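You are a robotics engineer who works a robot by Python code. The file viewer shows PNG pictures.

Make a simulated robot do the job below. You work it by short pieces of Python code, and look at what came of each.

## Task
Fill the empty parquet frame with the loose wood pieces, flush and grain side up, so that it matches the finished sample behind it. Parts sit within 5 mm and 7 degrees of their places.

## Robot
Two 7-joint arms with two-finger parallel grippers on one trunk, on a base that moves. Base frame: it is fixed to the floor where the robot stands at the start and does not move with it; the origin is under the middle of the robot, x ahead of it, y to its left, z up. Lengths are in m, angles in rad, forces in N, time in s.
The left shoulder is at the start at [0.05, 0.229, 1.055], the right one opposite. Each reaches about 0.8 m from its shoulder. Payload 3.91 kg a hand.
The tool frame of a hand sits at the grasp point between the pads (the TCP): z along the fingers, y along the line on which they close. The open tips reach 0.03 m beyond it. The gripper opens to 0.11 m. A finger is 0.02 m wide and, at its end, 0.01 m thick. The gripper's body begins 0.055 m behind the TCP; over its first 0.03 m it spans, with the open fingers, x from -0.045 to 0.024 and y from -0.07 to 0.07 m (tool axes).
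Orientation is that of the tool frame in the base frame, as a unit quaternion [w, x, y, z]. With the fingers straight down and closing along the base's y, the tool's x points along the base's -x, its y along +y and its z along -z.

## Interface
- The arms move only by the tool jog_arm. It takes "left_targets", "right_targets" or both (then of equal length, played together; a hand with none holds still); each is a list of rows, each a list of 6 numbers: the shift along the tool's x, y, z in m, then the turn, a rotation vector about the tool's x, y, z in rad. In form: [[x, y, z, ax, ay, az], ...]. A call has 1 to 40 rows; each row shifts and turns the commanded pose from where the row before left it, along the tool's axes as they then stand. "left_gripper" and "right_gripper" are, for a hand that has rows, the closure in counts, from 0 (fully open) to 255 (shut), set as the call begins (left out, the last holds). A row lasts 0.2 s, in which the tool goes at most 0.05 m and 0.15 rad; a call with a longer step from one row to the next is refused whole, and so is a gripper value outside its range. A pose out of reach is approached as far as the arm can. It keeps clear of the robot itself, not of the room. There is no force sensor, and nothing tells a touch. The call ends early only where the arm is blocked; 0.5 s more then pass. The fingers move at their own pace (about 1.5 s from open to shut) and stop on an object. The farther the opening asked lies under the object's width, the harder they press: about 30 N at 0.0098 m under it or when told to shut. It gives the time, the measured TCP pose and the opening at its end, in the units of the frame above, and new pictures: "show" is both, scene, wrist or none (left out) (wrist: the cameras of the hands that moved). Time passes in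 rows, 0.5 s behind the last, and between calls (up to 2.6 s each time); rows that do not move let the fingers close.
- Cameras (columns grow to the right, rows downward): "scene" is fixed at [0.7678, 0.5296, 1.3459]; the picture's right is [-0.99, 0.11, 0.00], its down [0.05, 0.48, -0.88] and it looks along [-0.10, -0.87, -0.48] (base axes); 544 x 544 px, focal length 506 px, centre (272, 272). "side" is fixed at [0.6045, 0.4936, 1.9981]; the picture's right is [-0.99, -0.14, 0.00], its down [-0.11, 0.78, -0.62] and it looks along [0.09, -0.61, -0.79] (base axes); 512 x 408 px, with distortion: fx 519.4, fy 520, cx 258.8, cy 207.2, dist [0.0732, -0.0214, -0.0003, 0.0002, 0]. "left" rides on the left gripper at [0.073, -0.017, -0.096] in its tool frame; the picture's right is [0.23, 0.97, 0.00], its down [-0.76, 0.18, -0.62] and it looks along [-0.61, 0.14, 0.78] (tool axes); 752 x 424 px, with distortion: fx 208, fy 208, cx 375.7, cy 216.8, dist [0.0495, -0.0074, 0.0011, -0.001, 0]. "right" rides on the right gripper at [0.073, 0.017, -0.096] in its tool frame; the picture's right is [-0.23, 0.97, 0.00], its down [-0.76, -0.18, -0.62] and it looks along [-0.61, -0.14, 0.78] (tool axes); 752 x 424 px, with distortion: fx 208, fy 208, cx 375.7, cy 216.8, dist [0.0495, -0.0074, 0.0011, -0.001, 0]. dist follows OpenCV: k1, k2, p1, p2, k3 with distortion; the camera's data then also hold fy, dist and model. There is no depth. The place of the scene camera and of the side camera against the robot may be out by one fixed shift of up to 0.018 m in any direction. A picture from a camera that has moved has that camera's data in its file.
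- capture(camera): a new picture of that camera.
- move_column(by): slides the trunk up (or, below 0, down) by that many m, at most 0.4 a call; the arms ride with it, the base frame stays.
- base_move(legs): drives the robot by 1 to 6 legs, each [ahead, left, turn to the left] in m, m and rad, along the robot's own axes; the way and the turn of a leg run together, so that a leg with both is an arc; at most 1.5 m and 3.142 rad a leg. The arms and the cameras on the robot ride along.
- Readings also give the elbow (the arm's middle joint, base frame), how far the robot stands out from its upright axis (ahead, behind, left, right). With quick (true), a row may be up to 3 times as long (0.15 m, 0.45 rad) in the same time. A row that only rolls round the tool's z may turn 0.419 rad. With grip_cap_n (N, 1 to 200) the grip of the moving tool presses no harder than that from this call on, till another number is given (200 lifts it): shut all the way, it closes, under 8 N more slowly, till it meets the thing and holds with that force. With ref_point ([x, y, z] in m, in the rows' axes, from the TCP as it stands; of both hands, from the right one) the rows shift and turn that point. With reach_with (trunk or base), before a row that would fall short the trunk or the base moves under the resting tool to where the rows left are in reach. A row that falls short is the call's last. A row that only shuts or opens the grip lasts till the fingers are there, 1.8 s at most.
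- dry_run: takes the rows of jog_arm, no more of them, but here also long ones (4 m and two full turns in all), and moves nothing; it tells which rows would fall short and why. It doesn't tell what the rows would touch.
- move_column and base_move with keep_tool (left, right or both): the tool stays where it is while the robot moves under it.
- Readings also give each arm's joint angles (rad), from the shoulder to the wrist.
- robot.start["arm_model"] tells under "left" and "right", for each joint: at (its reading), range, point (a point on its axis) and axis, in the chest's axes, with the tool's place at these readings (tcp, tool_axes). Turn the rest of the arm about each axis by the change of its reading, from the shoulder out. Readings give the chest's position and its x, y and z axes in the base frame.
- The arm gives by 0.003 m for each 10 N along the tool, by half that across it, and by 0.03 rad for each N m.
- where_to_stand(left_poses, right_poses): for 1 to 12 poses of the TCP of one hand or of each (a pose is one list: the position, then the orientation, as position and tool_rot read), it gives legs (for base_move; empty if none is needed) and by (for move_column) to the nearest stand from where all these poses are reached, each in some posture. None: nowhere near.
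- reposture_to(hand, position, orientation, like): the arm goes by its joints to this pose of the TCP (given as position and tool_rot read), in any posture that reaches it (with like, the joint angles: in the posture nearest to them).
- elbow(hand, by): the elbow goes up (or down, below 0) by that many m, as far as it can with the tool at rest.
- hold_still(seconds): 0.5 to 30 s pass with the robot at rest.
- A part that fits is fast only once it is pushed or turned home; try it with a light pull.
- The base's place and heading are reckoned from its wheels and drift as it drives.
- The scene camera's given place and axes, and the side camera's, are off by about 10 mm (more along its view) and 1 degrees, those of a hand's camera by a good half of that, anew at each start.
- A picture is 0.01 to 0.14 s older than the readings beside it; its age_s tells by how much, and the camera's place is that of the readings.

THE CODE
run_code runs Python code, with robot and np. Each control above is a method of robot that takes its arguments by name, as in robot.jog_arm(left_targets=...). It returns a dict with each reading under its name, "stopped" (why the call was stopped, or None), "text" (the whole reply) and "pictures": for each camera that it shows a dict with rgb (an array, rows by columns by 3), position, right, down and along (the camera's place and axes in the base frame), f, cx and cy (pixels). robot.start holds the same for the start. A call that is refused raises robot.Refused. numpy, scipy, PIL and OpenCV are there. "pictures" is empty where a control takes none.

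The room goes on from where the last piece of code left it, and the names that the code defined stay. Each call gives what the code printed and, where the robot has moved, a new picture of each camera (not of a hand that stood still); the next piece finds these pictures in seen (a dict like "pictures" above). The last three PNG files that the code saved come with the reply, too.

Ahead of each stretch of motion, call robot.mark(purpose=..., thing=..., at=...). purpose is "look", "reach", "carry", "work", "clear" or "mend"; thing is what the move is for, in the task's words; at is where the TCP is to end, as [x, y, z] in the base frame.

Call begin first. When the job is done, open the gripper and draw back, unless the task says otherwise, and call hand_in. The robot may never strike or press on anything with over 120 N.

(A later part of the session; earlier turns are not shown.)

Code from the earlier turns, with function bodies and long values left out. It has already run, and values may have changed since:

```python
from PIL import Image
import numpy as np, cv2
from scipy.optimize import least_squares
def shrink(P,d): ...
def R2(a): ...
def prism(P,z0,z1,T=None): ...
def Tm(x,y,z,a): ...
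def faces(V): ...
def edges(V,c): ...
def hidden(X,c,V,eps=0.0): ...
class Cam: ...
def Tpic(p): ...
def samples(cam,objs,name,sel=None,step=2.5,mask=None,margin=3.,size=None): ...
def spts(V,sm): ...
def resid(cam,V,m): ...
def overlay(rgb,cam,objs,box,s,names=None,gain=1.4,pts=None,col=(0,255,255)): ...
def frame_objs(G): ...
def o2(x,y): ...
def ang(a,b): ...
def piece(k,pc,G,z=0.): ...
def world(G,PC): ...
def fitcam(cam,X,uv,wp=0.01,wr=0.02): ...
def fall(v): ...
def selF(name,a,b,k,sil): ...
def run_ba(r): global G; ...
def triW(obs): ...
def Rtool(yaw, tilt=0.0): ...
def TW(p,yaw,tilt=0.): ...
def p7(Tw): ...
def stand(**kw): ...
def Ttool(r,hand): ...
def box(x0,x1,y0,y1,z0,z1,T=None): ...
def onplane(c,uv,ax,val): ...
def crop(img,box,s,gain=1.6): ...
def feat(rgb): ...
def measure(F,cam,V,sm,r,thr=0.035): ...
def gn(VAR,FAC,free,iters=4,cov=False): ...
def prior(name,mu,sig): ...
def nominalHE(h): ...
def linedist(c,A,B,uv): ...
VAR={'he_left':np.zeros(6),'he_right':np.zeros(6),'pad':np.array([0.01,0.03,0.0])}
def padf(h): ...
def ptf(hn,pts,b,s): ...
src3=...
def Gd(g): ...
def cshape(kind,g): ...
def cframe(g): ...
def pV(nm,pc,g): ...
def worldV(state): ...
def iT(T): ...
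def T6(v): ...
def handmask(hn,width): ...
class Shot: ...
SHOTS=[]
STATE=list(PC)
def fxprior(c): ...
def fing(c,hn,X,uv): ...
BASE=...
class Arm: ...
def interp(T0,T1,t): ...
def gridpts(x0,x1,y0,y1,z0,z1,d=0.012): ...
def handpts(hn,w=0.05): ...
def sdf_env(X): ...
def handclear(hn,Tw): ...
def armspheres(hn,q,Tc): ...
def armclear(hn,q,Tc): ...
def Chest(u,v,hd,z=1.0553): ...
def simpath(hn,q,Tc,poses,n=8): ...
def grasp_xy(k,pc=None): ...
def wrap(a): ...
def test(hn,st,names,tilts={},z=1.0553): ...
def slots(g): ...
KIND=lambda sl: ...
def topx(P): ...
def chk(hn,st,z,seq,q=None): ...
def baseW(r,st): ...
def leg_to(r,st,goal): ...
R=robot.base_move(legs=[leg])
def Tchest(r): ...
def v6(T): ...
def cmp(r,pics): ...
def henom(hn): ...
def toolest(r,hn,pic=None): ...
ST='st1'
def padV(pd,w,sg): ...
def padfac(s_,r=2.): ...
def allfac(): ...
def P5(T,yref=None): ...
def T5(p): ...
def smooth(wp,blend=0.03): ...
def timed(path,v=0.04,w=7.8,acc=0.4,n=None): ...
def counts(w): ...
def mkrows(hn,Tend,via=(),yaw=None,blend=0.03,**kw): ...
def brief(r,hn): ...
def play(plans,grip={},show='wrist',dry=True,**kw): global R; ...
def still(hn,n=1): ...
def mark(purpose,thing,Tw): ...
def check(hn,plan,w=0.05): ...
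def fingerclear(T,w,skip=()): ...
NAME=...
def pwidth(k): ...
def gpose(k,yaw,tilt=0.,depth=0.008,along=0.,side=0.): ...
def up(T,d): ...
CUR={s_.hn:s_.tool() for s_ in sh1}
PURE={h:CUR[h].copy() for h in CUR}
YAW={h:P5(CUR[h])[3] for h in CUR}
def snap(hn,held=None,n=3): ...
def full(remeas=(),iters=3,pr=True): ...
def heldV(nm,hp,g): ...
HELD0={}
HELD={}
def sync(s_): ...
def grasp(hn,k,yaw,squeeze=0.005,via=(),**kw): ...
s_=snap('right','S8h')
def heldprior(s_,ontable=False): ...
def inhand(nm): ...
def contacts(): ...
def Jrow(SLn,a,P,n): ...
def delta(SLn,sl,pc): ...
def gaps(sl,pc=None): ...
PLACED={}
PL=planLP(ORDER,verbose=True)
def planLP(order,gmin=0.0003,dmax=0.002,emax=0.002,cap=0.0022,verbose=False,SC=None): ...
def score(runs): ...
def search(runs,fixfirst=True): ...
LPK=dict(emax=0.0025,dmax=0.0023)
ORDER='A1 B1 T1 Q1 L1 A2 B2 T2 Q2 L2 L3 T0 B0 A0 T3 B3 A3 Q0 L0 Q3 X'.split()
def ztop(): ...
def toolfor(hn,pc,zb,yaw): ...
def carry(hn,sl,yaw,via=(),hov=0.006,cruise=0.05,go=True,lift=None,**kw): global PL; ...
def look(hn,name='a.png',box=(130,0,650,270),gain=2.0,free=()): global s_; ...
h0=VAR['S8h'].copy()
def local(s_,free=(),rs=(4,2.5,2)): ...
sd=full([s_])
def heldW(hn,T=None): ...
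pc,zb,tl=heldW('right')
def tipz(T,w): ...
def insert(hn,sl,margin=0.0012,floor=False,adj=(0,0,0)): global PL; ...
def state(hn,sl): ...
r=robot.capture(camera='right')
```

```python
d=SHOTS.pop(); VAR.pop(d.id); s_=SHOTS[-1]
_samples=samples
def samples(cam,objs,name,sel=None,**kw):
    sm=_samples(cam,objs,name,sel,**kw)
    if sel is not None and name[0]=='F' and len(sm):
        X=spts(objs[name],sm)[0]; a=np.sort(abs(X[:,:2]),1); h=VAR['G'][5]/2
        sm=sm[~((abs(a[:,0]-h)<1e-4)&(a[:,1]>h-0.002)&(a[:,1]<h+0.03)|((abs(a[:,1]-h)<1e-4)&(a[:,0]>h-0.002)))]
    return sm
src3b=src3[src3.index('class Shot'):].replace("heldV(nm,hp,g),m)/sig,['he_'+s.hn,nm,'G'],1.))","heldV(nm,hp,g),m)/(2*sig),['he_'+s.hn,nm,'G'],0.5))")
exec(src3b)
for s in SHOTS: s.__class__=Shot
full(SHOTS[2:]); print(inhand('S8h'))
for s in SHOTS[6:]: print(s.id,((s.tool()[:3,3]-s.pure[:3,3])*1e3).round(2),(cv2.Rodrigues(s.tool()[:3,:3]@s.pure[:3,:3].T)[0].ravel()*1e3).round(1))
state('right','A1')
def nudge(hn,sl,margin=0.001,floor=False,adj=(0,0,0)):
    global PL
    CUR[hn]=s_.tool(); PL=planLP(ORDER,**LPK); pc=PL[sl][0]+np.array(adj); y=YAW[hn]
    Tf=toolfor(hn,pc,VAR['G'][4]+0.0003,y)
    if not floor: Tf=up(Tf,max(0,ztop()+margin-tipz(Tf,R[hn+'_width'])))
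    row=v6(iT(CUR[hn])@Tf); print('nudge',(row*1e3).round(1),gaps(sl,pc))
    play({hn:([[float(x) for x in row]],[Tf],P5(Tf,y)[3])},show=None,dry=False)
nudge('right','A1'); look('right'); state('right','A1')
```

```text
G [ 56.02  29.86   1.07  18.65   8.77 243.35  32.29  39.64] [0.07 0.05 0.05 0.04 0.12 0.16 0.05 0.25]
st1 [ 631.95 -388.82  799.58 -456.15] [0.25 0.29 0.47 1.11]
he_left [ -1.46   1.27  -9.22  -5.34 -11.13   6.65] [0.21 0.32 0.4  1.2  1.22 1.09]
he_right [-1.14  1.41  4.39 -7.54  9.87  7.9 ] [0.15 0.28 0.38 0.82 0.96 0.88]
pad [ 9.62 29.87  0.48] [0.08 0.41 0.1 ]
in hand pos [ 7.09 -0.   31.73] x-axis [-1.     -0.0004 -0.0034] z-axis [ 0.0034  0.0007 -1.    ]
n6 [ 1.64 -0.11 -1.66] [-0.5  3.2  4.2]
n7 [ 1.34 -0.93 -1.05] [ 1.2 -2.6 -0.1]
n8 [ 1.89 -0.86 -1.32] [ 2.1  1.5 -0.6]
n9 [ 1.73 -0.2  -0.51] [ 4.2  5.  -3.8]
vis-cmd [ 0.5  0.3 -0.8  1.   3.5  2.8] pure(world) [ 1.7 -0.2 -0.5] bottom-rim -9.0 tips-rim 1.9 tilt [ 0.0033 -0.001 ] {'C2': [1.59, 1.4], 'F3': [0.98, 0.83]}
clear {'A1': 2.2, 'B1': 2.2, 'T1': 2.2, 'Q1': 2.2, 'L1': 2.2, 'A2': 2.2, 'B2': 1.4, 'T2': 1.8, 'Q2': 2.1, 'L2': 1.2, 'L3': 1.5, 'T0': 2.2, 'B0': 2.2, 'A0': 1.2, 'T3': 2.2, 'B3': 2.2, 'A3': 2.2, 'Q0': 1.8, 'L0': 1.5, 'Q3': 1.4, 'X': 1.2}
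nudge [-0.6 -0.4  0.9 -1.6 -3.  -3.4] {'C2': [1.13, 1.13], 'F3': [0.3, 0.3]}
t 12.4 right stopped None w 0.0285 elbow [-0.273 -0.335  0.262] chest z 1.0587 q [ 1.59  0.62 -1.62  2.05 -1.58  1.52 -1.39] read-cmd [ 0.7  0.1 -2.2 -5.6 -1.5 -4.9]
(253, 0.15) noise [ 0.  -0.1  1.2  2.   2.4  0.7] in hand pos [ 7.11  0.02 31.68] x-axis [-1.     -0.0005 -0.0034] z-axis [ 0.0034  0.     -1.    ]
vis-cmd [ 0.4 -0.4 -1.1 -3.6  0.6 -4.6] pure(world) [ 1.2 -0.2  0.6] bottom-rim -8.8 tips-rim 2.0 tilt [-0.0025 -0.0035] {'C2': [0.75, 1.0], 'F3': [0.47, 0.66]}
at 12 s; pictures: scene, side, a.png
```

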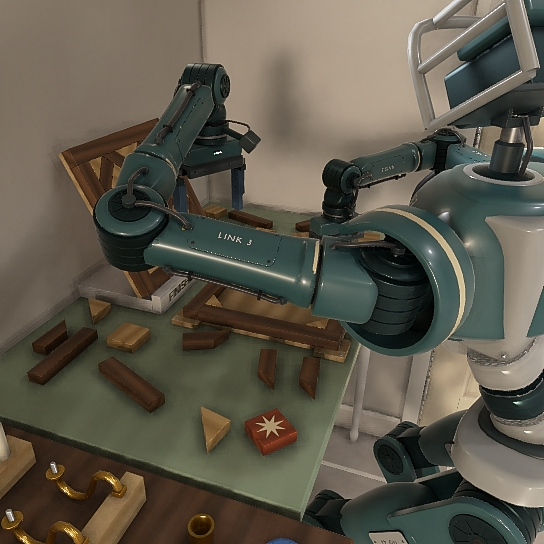

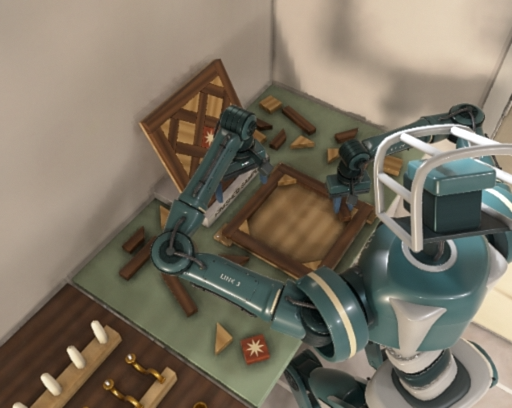

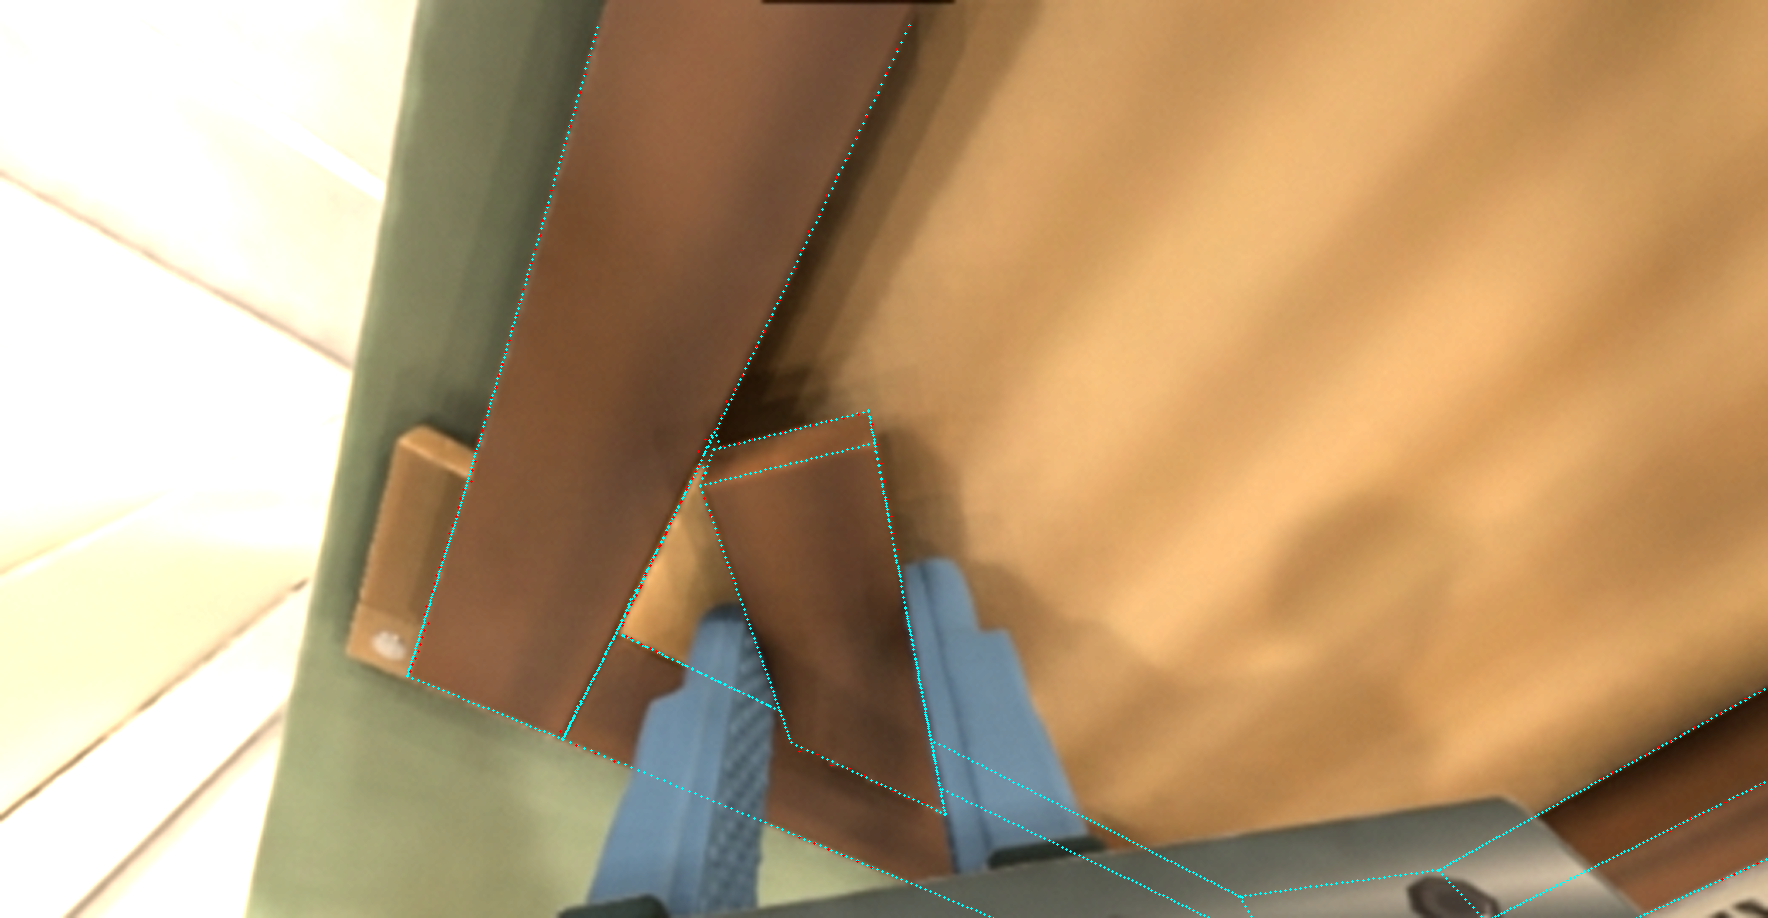

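```python
def release(hn,sl,extra=0.008):
    nm=HELD[hn]; k=nm[:-1]; pc=heldW(hn,s_.tool())[0]
    mark('clear',NAME[k[0]],CUR[hn]); play({hn:still(hn)},{hn:pwidth(k)+extra},show=None,dry=False)
    HELD[hn]=None; VAR[k+'f']=pc.copy(); STATE.append(k+'f'); PLACED[sl]=k+'f'; PRI[k+'f']=prior(k+'f',pc,[0.002,0.002,0.03]); return pc
PRI={}
def allfac(): return BASE+list(PRI.values())+sum([s.fac+s.extra for s in SHOTS],[])
pc=release('right','A1',0.012); look('right',free=['S8f']); print((VAR['S8f']-pc)*1e3,gaps('A1'))
T=s_.tool(); print(((T[:3,3]-PURE['right'][:3,3])*1e3).round(1),(tipz(T,0.04)-ztop())*1e3)
Image.fromarray(crop(s_.p['rgb'],(270,100,450,260),7,2.6)).save('b.png')
```

```text
t 12.9 right stopped None w 0.0411 elbow [-0.272 -0.33   0.261] chest z 1.0587 q [ 1.59  0.62 -1.62  2.05 -1.58  1.52 -1.38] read-cmd [ 0.1 -0.2 -1.8 -3.2 -8.6 -5.7]
(287, 0.2) noise [0.1 0.5 0.6 0.1 1.9 0.5] 
[ 0.54460284  0.05588647 -7.02805672] {'C2': [1.37, 1.23], 'F3': [0.47, 0.36]}
[1.5 0.2 0.4] 1.8586263444551574
at 13 s; pictures: scene, right, side, a.png, b.png
```

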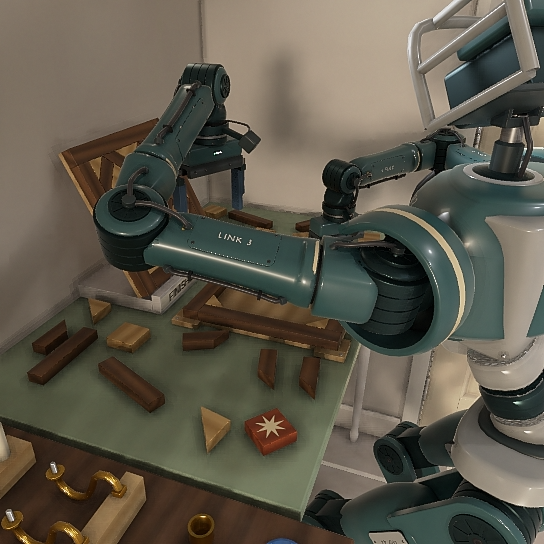

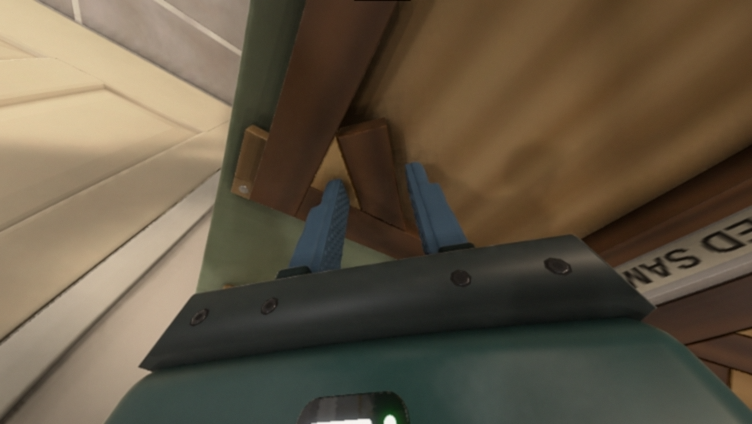

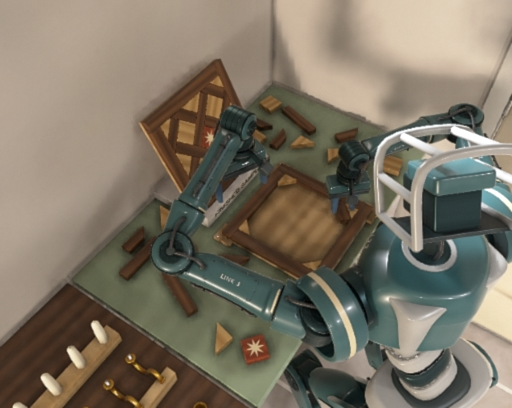

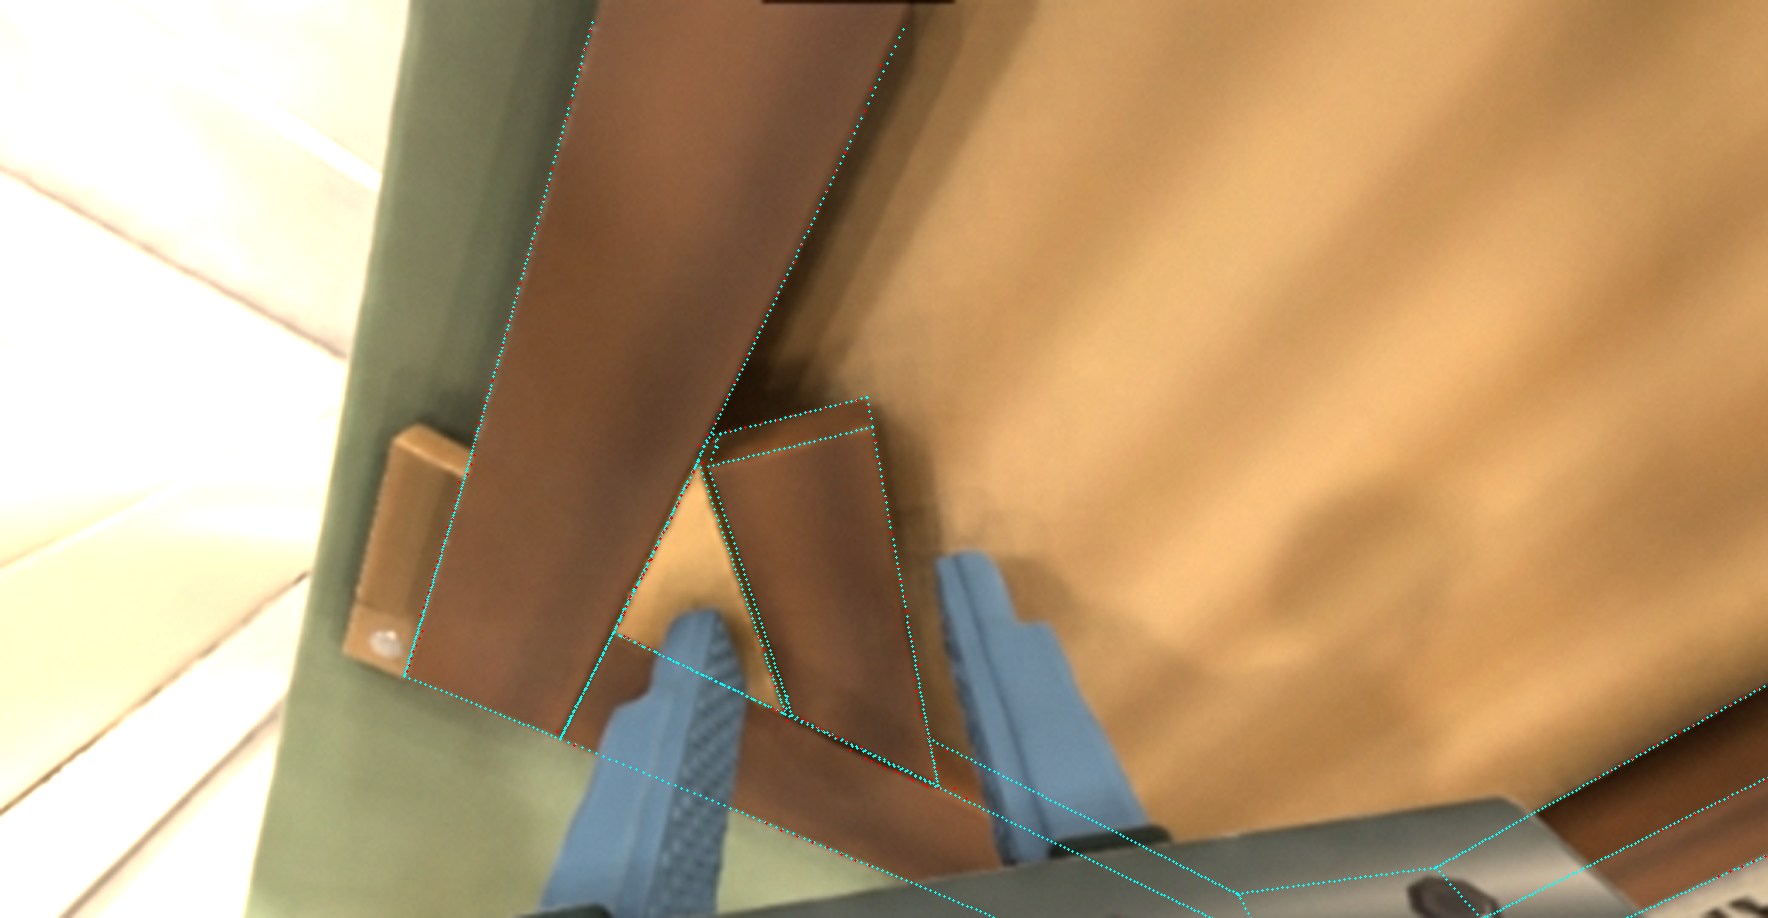

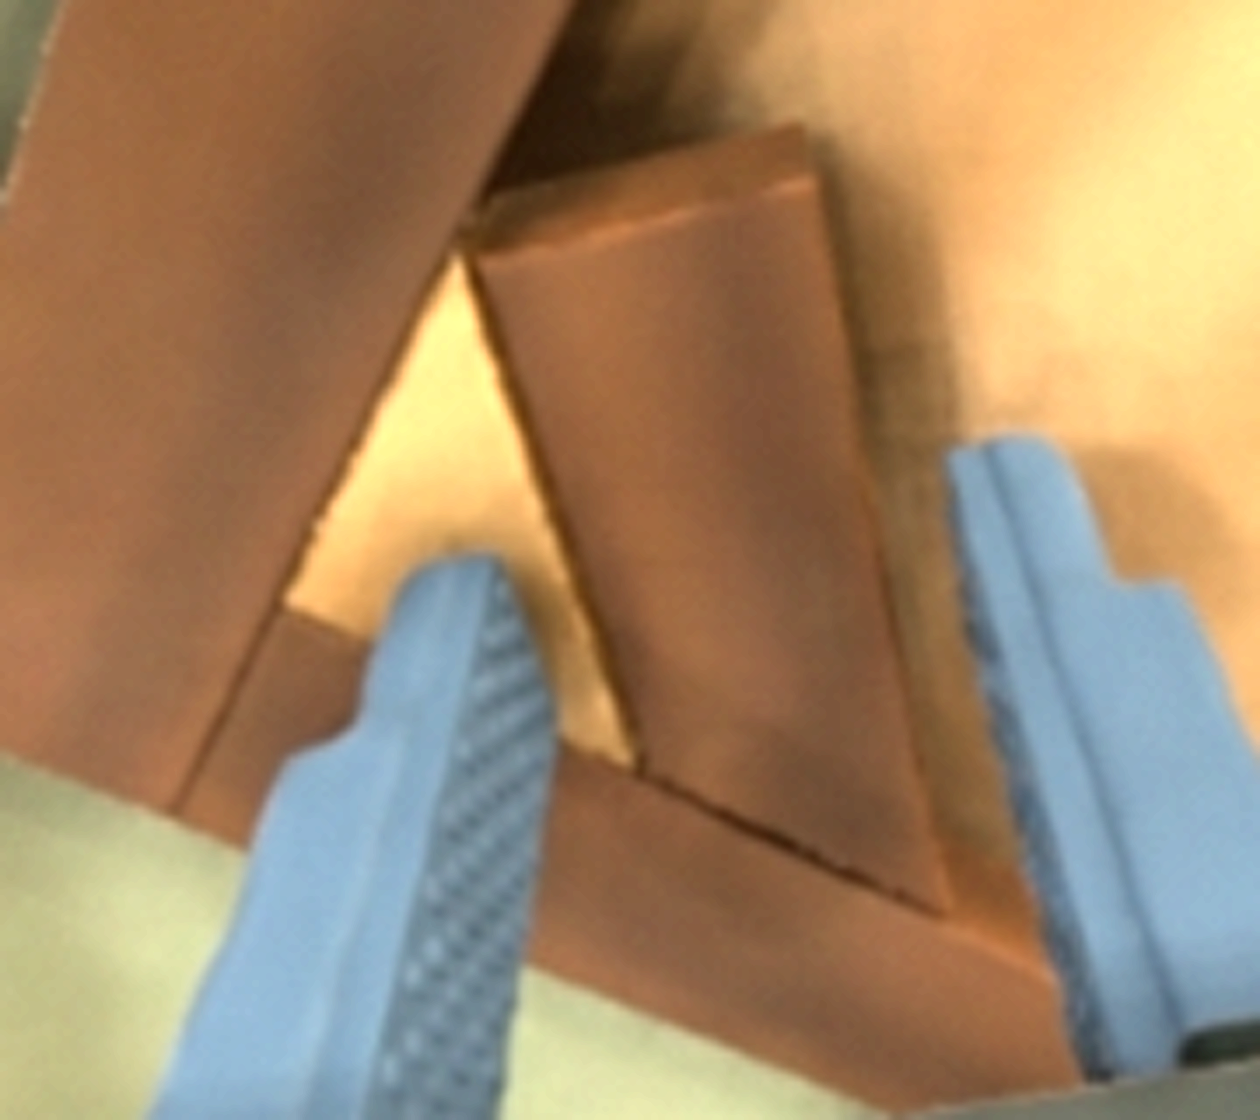

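```python
TIP=0.032
def tipz(T,w): return min((T@[x,y,TIP,1])[2] for x in(-0.01,0.01) for y in(-w/2-0.008,w/2+0.008))
def samples(cam,objs,name,sel=None,**kw):
    sm=_samples(cam,objs,name,sel,**kw)
    if sel is None or len(sm)==0: return sm
    X=spts(objs[name],sm)[0]; keep=np.ones(len(sm),bool)
    if name[0]=='F':
        a=np.sort(abs(X[:,:2]),1); h=VAR['G'][5]/2
        keep&=~((abs(a[:,0]-h)<1e-4)&(a[:,1]>h-0.002)&(a[:,1]<h+0.03))
    if name[0]=='F' or name.endswith('f'):
        light=name[0] in 'QT'
        for o,V in objs.items():
            if o==name or not(o.endswith('f') or o[0]=='C' or (o[0]=='F' and name[0]!='F')): continue
            N,D=faces(V); near=(X@N.T-D).max(1)<0.005
            if light and o[0] not in 'QTC': near&=X[:,2]<ztop()-0.001
            keep&=~near
    return sm[keep]
def gpose(k,yaw,tilt=0.,depth=0.006,gx=None,side=0.):
    pc=VAR[k]; a=np.degrees(pc[2]); m=90 if k[0] in 'QX' else 180; y=a+m*round((yaw-a)/m)
    P=cshape(k[0],VAR['G']); o=np.array([(0.006 if k[0]=='S' else 0.) if gx is None else gx,(P[:,1].max()+P[:,1].min())/2])
    T=TW((0,0,0),y,tilt); tip=np.r_[pc[:2]+R2(pc[2])@o+R2(np.radians(y))@[0,side],VAR['G'][3]-depth+0.01*abs(np.sin(np.radians(tilt)))]
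    T[:3,3]=tip-T[:3,2]*0.03; return T,y
def plan_reach(hn,k,yaw,via=(),hov=0.028,zc_=0.092,first=None,**kw):
    Tg,y=gpose(k,yaw,**kw); Th=up(Tg,hov); p0=P5(CUR[hn],YAW[hn]); p1=P5(Th,y)
    v=[np.r_[p0[:2],max(zc_,p0[2]+0.02),p0[3:]]] if p0[2]<zc_-0.005 and first is None else ([] if first is None else [first])
    pl=mkrows(hn,Th,via=v+list(via)+[np.r_[p1[:2],max(zc_,p1[2]+0.015),p1[3:]]],yaw=y,blend=0.025,v=0.045); return pl,Tg
def reach(hn,k,yaw,extra=0.015,go=True,**kw):
    pl,Tg=plan_reach(hn,k,yaw,**kw); check(hn,pl,pwidth(k)+extra); print('fingers',fingerclear(Tg,pwidth(k)+extra))
    if not go: return pl
    mark('reach',NAME[k[0]],Tg); play({hn:pl},{hn:pwidth(k)+extra})
def offs(hn):
    L=[s for s in SHOTS if s.hn==hn and s.st==ST and hasattr(s,'pure')]
    for s in L[-8:]: print(s.id,((s.tool()[:3,3]-s.pure[:3,3])*1e3).round(2),(cv2.Rodrigues(s.tool()[:3,:3]@s.pure[:3,:3].T)[0].ravel()*1e3).round(1))
s_.meas(2,maxd=0.42); gn(VAR,allfac(),[s_.id,'S8f']); print(gaps('A1'))
# the fingertip rests on the block, so carry on from the commanded pose
reach('right','S7',-126,gx=-0.002,depth=0.009)
look('right',free=['S7']); s_.extra+=padfac(s_); full([s_]); offs('right')
```

```text
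{'C2': [1.41, 1.37], 'F3': [0.49, 0.47]}
check right 14 rows; err 0.000 q [ 1.59  0.48 -1.62  0.78 -1.53  1.55 -1.1 ] elbow [-0.236 -0.308  0.263] arm [0.293 0.065 0.269 0.274 0.167] hand [0.261 0.065 0.194 0.188]
fingers {'S7': 0.0075}
t 16.2 right stopped None w 0.0441 elbow [-0.238 -0.309  0.256] chest z 1.0587 q [ 1.58  0.48 -1.58  0.78 -1.56  1.56 -1.1 ] read-cmd [ 0.4  0.2 -1.6 -5.6  3.4 -6.8]
(278, 0.2) noise [ 0.2  0.8  1.   2.  -2.6 -0.3] 
G [ 56.    29.85   1.09  18.69   8.73 243.26  32.26  39.62] [0.06 0.05 0.05 0.03 0.11 0.15 0.04 0.25]
st1 [ 631.92 -388.85  799.86 -456.43] [0.22 0.25 0.45 0.97]
he_left [ -1.41   1.24  -9.19  -5.42 -11.45   6.77] [0.21 0.32 0.39 1.19 1.2  1.06]
he_right [-1.    1.32  4.51 -7.59  9.3   8.06] [0.13 0.27 0.36 0.65 0.8  0.79]
pad [ 9.61 29.94  0.47] [0.08 0.4  0.09]
n6 [ 1.52  0.09 -1.72] [-2.   2.6  4.8]
n7 [ 1.25 -0.8  -1.08] [-0.2 -3.   0.4]
n8 [ 1.87 -0.9  -1.29] [ 2.4  1.1 -0.2]
n9 [ 1.7  -0.24 -0.46] [ 4.3  4.5 -3.4]
n10 [ 1.14 -0.21  0.63] [7.2 2.4 1.2]
n11 [1.52 0.19 0.55] [ 1.1 -2.   1.3]
n12 [ 1.36 -0.84 -1.77] [ 3.8 -0.2  3.7]
at 16 s; pictures: scene, right, side, a.png
```

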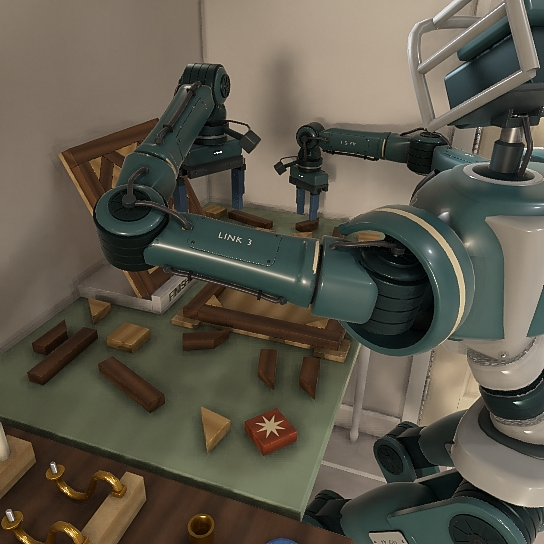

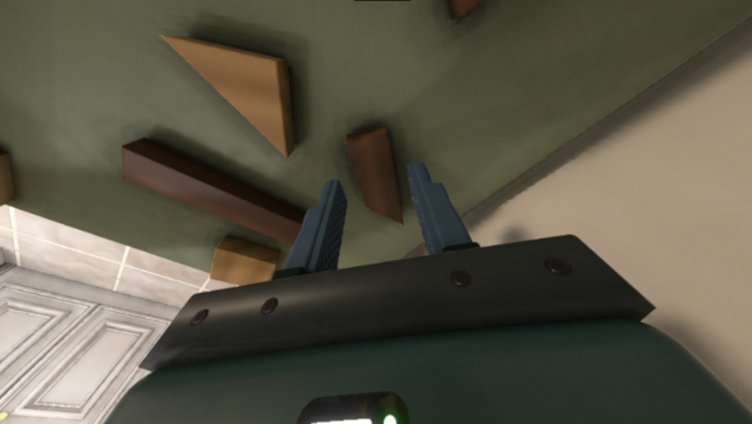

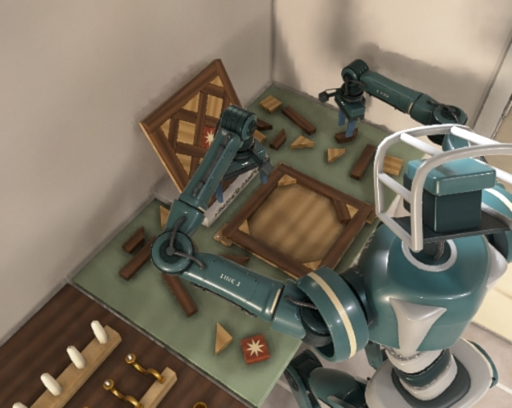

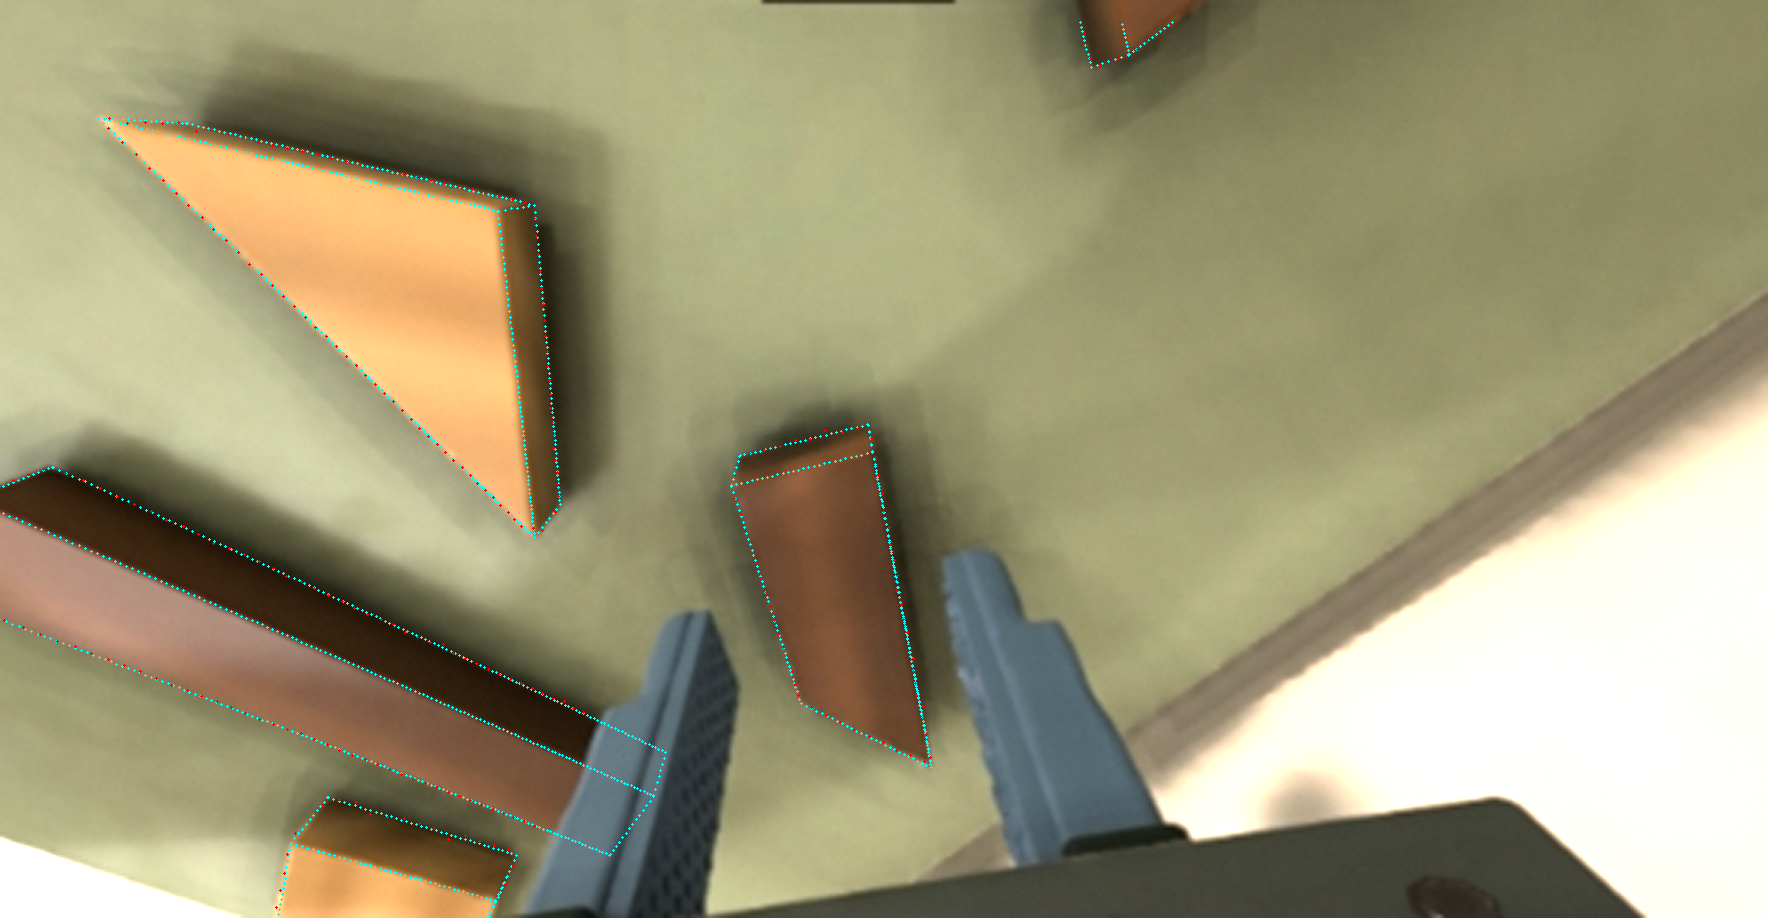

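```python
for s in SHOTS[9:12]: s.contact=True
def sync(s,k=0.3):
    hn=s.hn; L=[o for o in SHOTS if o.hn==hn and o.st==ST and hasattr(o,'pure') and not getattr(o,'contact',False)]; tp=np.array([0,0,0.03,1])
    A=[(o.tool(),o.pure) for o in L]
    def f(d):
        D=T6(d); return np.concatenate([np.r_[((T@tp)-(D@Pp@tp))[:3]/0.0004,cv2.Rodrigues(T[:3,:3]@(D@Pp)[:3,:3].T)[0].ravel()/0.003] for T,Pp in A]+[d[3:]/0.004])
    r=least_squares(f,np.zeros(6),loss='soft_l1',x_scale=1e-3); C=T6(r.x)@PURE[hn]; T=s.tool()
    e=((T@tp)-(C@tp))[:3]; print('arm error now',(e*1e3).round(2),(cv2.Rodrigues(T[:3,:3]@C[:3,:3].T)[0].ravel()*1e3).round(1))
    if not getattr(s,'contact',False): C[:3,3]+=k*e
    CUR[hn]=C
def grasp(hn,k,yaw,squeeze=0.005,via=(),**kw):
    global s_
    sync(s_); Tg,y=gpose(k,yaw,**kw); print('fingers',fingerclear(Tg,R[hn+'_width']))
    play({hn:mkrows(hn,Tg,yaw=y,via=via,v=0.022,acc=0.7)},show=None)
    play({hn:still(hn)},{hn:pwidth(k)-squeeze},show=None,dry=False)
    nm=k+'h'; HELD0[nm]=iT(CUR[hn])@Tm(VAR[k][0],VAR[k][1],VAR['G'][3]/2,VAR[k][2]); VAR[nm]=np.zeros(6); HELD[hn]=nm; STATE.remove(k)
    s_=snap(hn,nm); s_.extra=heldprior(s_,True); local(s_); print(s_.rms(),inhand(nm),'width %.4f'%pwidth(k)); sync(s_)
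    s_.show('b.png',(220,60,560,270),3.4,2.0)
    assert abs(R[hn+'_width']-pwidth(k))<0.0025
def look(hn,name='a.png',box=(130,0,650,270),gain=2.0,free=()):
    global s_
    s_=snap(hn,HELD.get(hn)); local(s_,free); print(s_.rms(),'noise',(VAR[s_.id]*1e3).round(1),inhand(s_.held) if s_.held else '')
    drift(s_); s_.show(name,box,3.4,gain)
def drift(s):
    out={}
    for f in s.fac:
        if len(f[1])==5 and f[1][3].endswith('f') and len(s.M[f[1][3]][0])>12:
            k=f[1][3]; V2=dict(VAR); gn(V2,[f,prior(k,VAR[k],[0.0006,0.0006,0.012])],[k]); out[k]=tuple(float(x) for x in((V2[k]-VAR[k])*1e3).round(1))
    if out: print('drift',out)
grasp('right','S7',-126,gx=-0.002,depth=0.009)
carry('right','B1',-135); look('right',free=['S8f']); sync(s_); state('right','B1')
```

```text
arm error now [-0.14 -0.08 -0.08] [ 2.8 -0.7  3.5]
fingers {'S7': 0.0077}
t 17.2 right stopped None w 0.0441 elbow [-0.232 -0.306  0.246] chest z 1.0587 q [ 1.53  0.47 -1.59  0.76 -1.57  1.52 -1.1 ] read-cmd [ 0.9  0.6  0.8  0.3 -3.8  2.2]
t 17.9 right stopped None w 0.0284 elbow [-0.232 -0.306  0.246] chest z 1.0587 q [ 1.53  0.47 -1.59  0.76 -1.57  1.52 -1.1 ] read-cmd [ 1.2  0.5  0.7  0.3 -3.8  1.4]
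(288, 0.14) in hand pos [-2.61  0.13 30.16] x-axis [-1.      0.0006  0.0043] z-axis [-0.0043 -0.0004 -1.    ] width 0.0288
arm error now [ 0.81 -0.05 -0.21] [-2.4  2.1 -2.6]
clear {'B1': 2.2, 'T1': 2.2, 'Q1': 2.2, 'L1': 2.2, 'A2': 2.2, 'B2': 1.4, 'T2': 1.8, 'Q2': 2.1, 'L2': 1.2, 'L3': 1.5, 'T0': 2.2, 'B0': 2.2, 'A0': 1.2, 'T3': 2.2, 'B3': 2.0, 'A3': 2.2, 'Q0': 1.8, 'L0': 1.5, 'Q3': 1.3, 'X': 1.2}
check right 13 rows; err 0.000 q [ 1.6   0.42 -1.59  2.04 -1.55  1.56  0.39] elbow [-0.221 -0.295  0.267] arm [0.293 0.065 0.261 0.266 0.158] hand [0.261 0.065 0.178 0.173]
piece passes {}
t 20.9 right stopped None w 0.0284 elbow [-0.223 -0.295  0.273] chest z 1.0584 q [ 1.63  0.41 -1.61  2.04 -1.53  1.53  0.39] read-cmd [ 0.2 -1.3  0.1  1.8  0.9 -2. ]
(465, 0.17) noise [ 0.5  1.1  0.3 -1.2  0.3 -1.1] in hand pos [-2.66  0.2  30.16] x-axis [-1.      0.0005  0.0042] z-axis [-0.0042 -0.0004 -1.    ]
drift {'S8f': (-0.2, -0.2, 1.3)}
arm error now [ 0.57  0.78 -0.26] [ 1.6 -0.4  3.8]
vis-cmd [ 0.6 -0.1  0.2  0.8  1.5 -3.8] pure(world) [ 2.3  0.1 -1.8] bottom-rim 5.7 tips-rim 13.1 tilt [-0.0006 -0.0012] {'A1': [2.41, 2.09], 'F2': [2.8, 2.93]}
at 21 s; pictures: scene, right, side, b.png, a.png
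```

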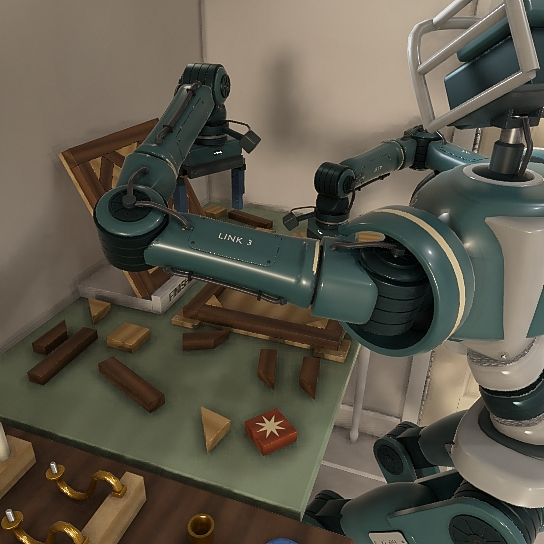

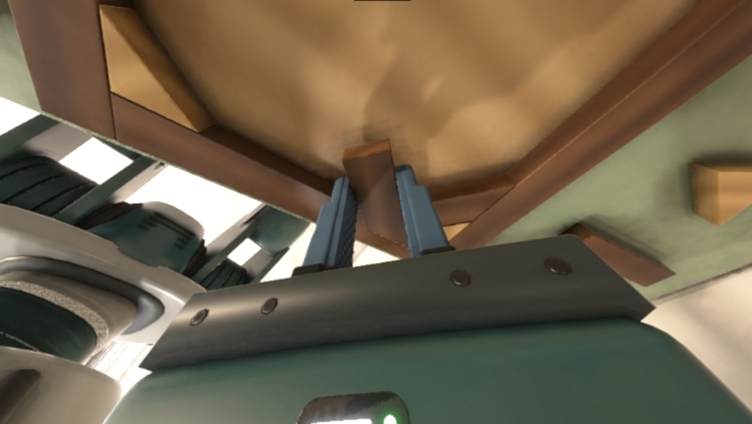

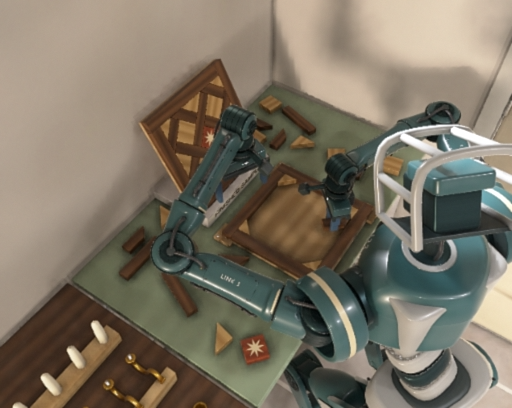

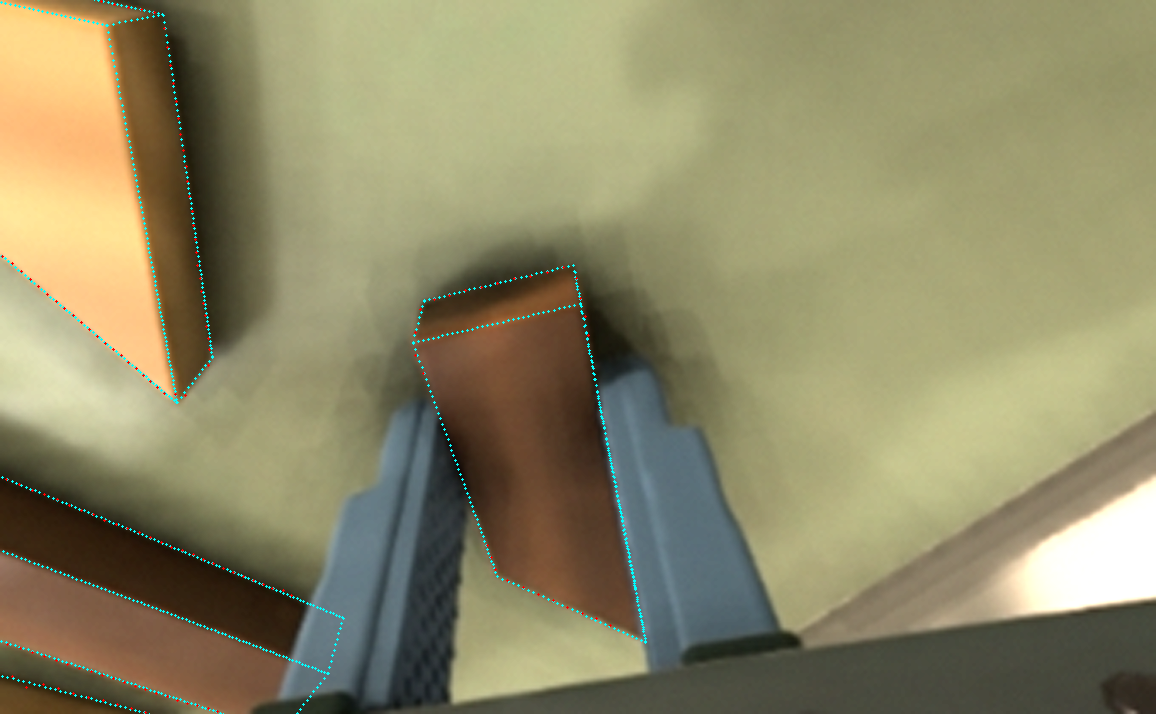

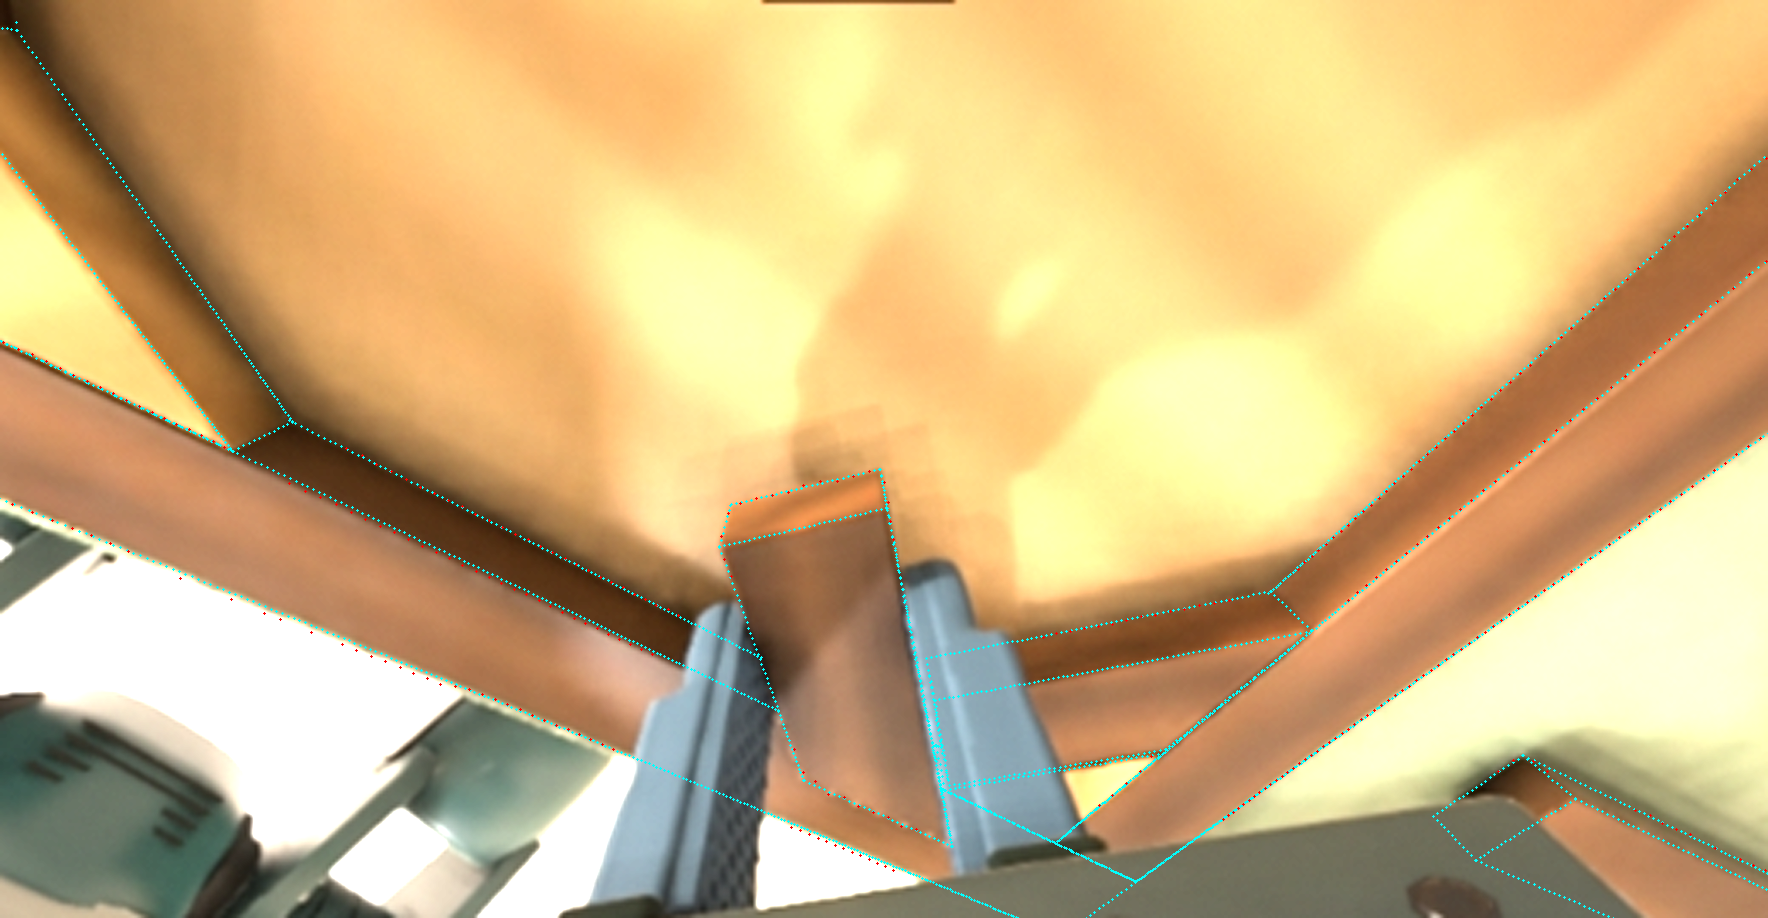

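```python
full([s_]); sync(s_)
insert('right','B1',floor=True); look('right',free=['S8f']); state('right','B1'); offs('right')
```

```text
G [ 55.97  29.88   1.09  18.64   8.74 243.18  32.23  39.64] [0.06 0.05 0.04 0.03 0.11 0.15 0.04 0.25]
st1 [ 631.79 -388.52  800.04 -456.24] [0.2  0.22 0.42 0.87]
he_left [ -1.43   1.19  -9.26  -5.38 -11.32   6.59] [0.2  0.31 0.37 1.19 1.18 1.05]
he_right [-1.07  1.29  4.4  -7.33  9.69  7.84] [0.11 0.25 0.34 0.58 0.71 0.72]
pad [ 9.6  30.04  0.52] [0.08 0.38 0.08]
arm error now [ 0.45  0.74 -0.26] [ 1.7 -0.3  3.5]
clear {'B1': 2.2, 'T1': 2.2, 'Q1': 2.2, 'L1': 2.2, 'A2': 2.2, 'B2': 1.5, 'T2': 1.8, 'Q2': 2.1, 'L2': 1.2, 'L3': 1.5, 'T0': 2.2, 'B0': 2.2, 'A0': 1.2, 'T3': 2.2, 'B3': 2.2, 'A3': 2.2, 'Q0': 1.8, 'L0': 1.5, 'Q3': 1.4, 'X': 1.2}
now {'A1': [2.42, 2.29], 'F2': [2.48, 2.46]} 
entry {'A1': [2.34, 2.2], 'F2': [2.2, 2.2]} 
final {'A1': [1.48, 1.35], 'F2': [0.91, 0.91]} drop 0.0004
t 22.4 right stopped None w 0.0284 elbow [-0.224 -0.298  0.259] chest z 1.0584 q [ 1.59  0.43 -1.66  2.05 -1.59  1.5   0.39] read-cmd [-2.2 -0.8  0.  -0.6  1.4 -2.7]
(444, 0.16) noise [ 1.6  0.8 -0.2  0.6 -0.1 -1.1] in hand pos [-2.46  0.18 30.11] x-axis [-1.      0.0006  0.0044] z-axis [-0.0044 -0.0003 -1.    ]
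drift {'S8f': (-0.2, -0.2, 4.1)}
vis-cmd [-0.4 -0.3 -0.2  0.3  0.4 -3. ] pure(world) [ 1.5 -0.5 -1.5] bottom-rim -18.1 tips-rim -10.7 tilt [-0.0002 -0.0008] {'A1': [1.74, 1.45], 'F2': [0.45, 0.57]}
n8 [ 2.   -1.   -1.44] [ 2.1  1.1 -0.6]
n9 [ 1.82 -0.38 -0.64] [ 4.3  4.5 -3.9]
n10 [ 1.26 -0.35  0.43] [7.3 2.2 0.8]
n11 [ 1.61 -0.15  0.26] [ 1.5 -2.4  0.7]
n12 [ 1.36 -0.84 -1.9 ] [ 4.  -0.4  3.9]
n13 [ 2.53 -0.64 -2.13] [-1.4  3.3 -2.2]
n14 [ 2.29  0.05 -1.88] [2.2 0.7 3.4]
n15 [ 1.46 -0.5  -1.5 ] [0.9 1.  2.9]
at 22 s; pictures: scene, right, side, a.png
```

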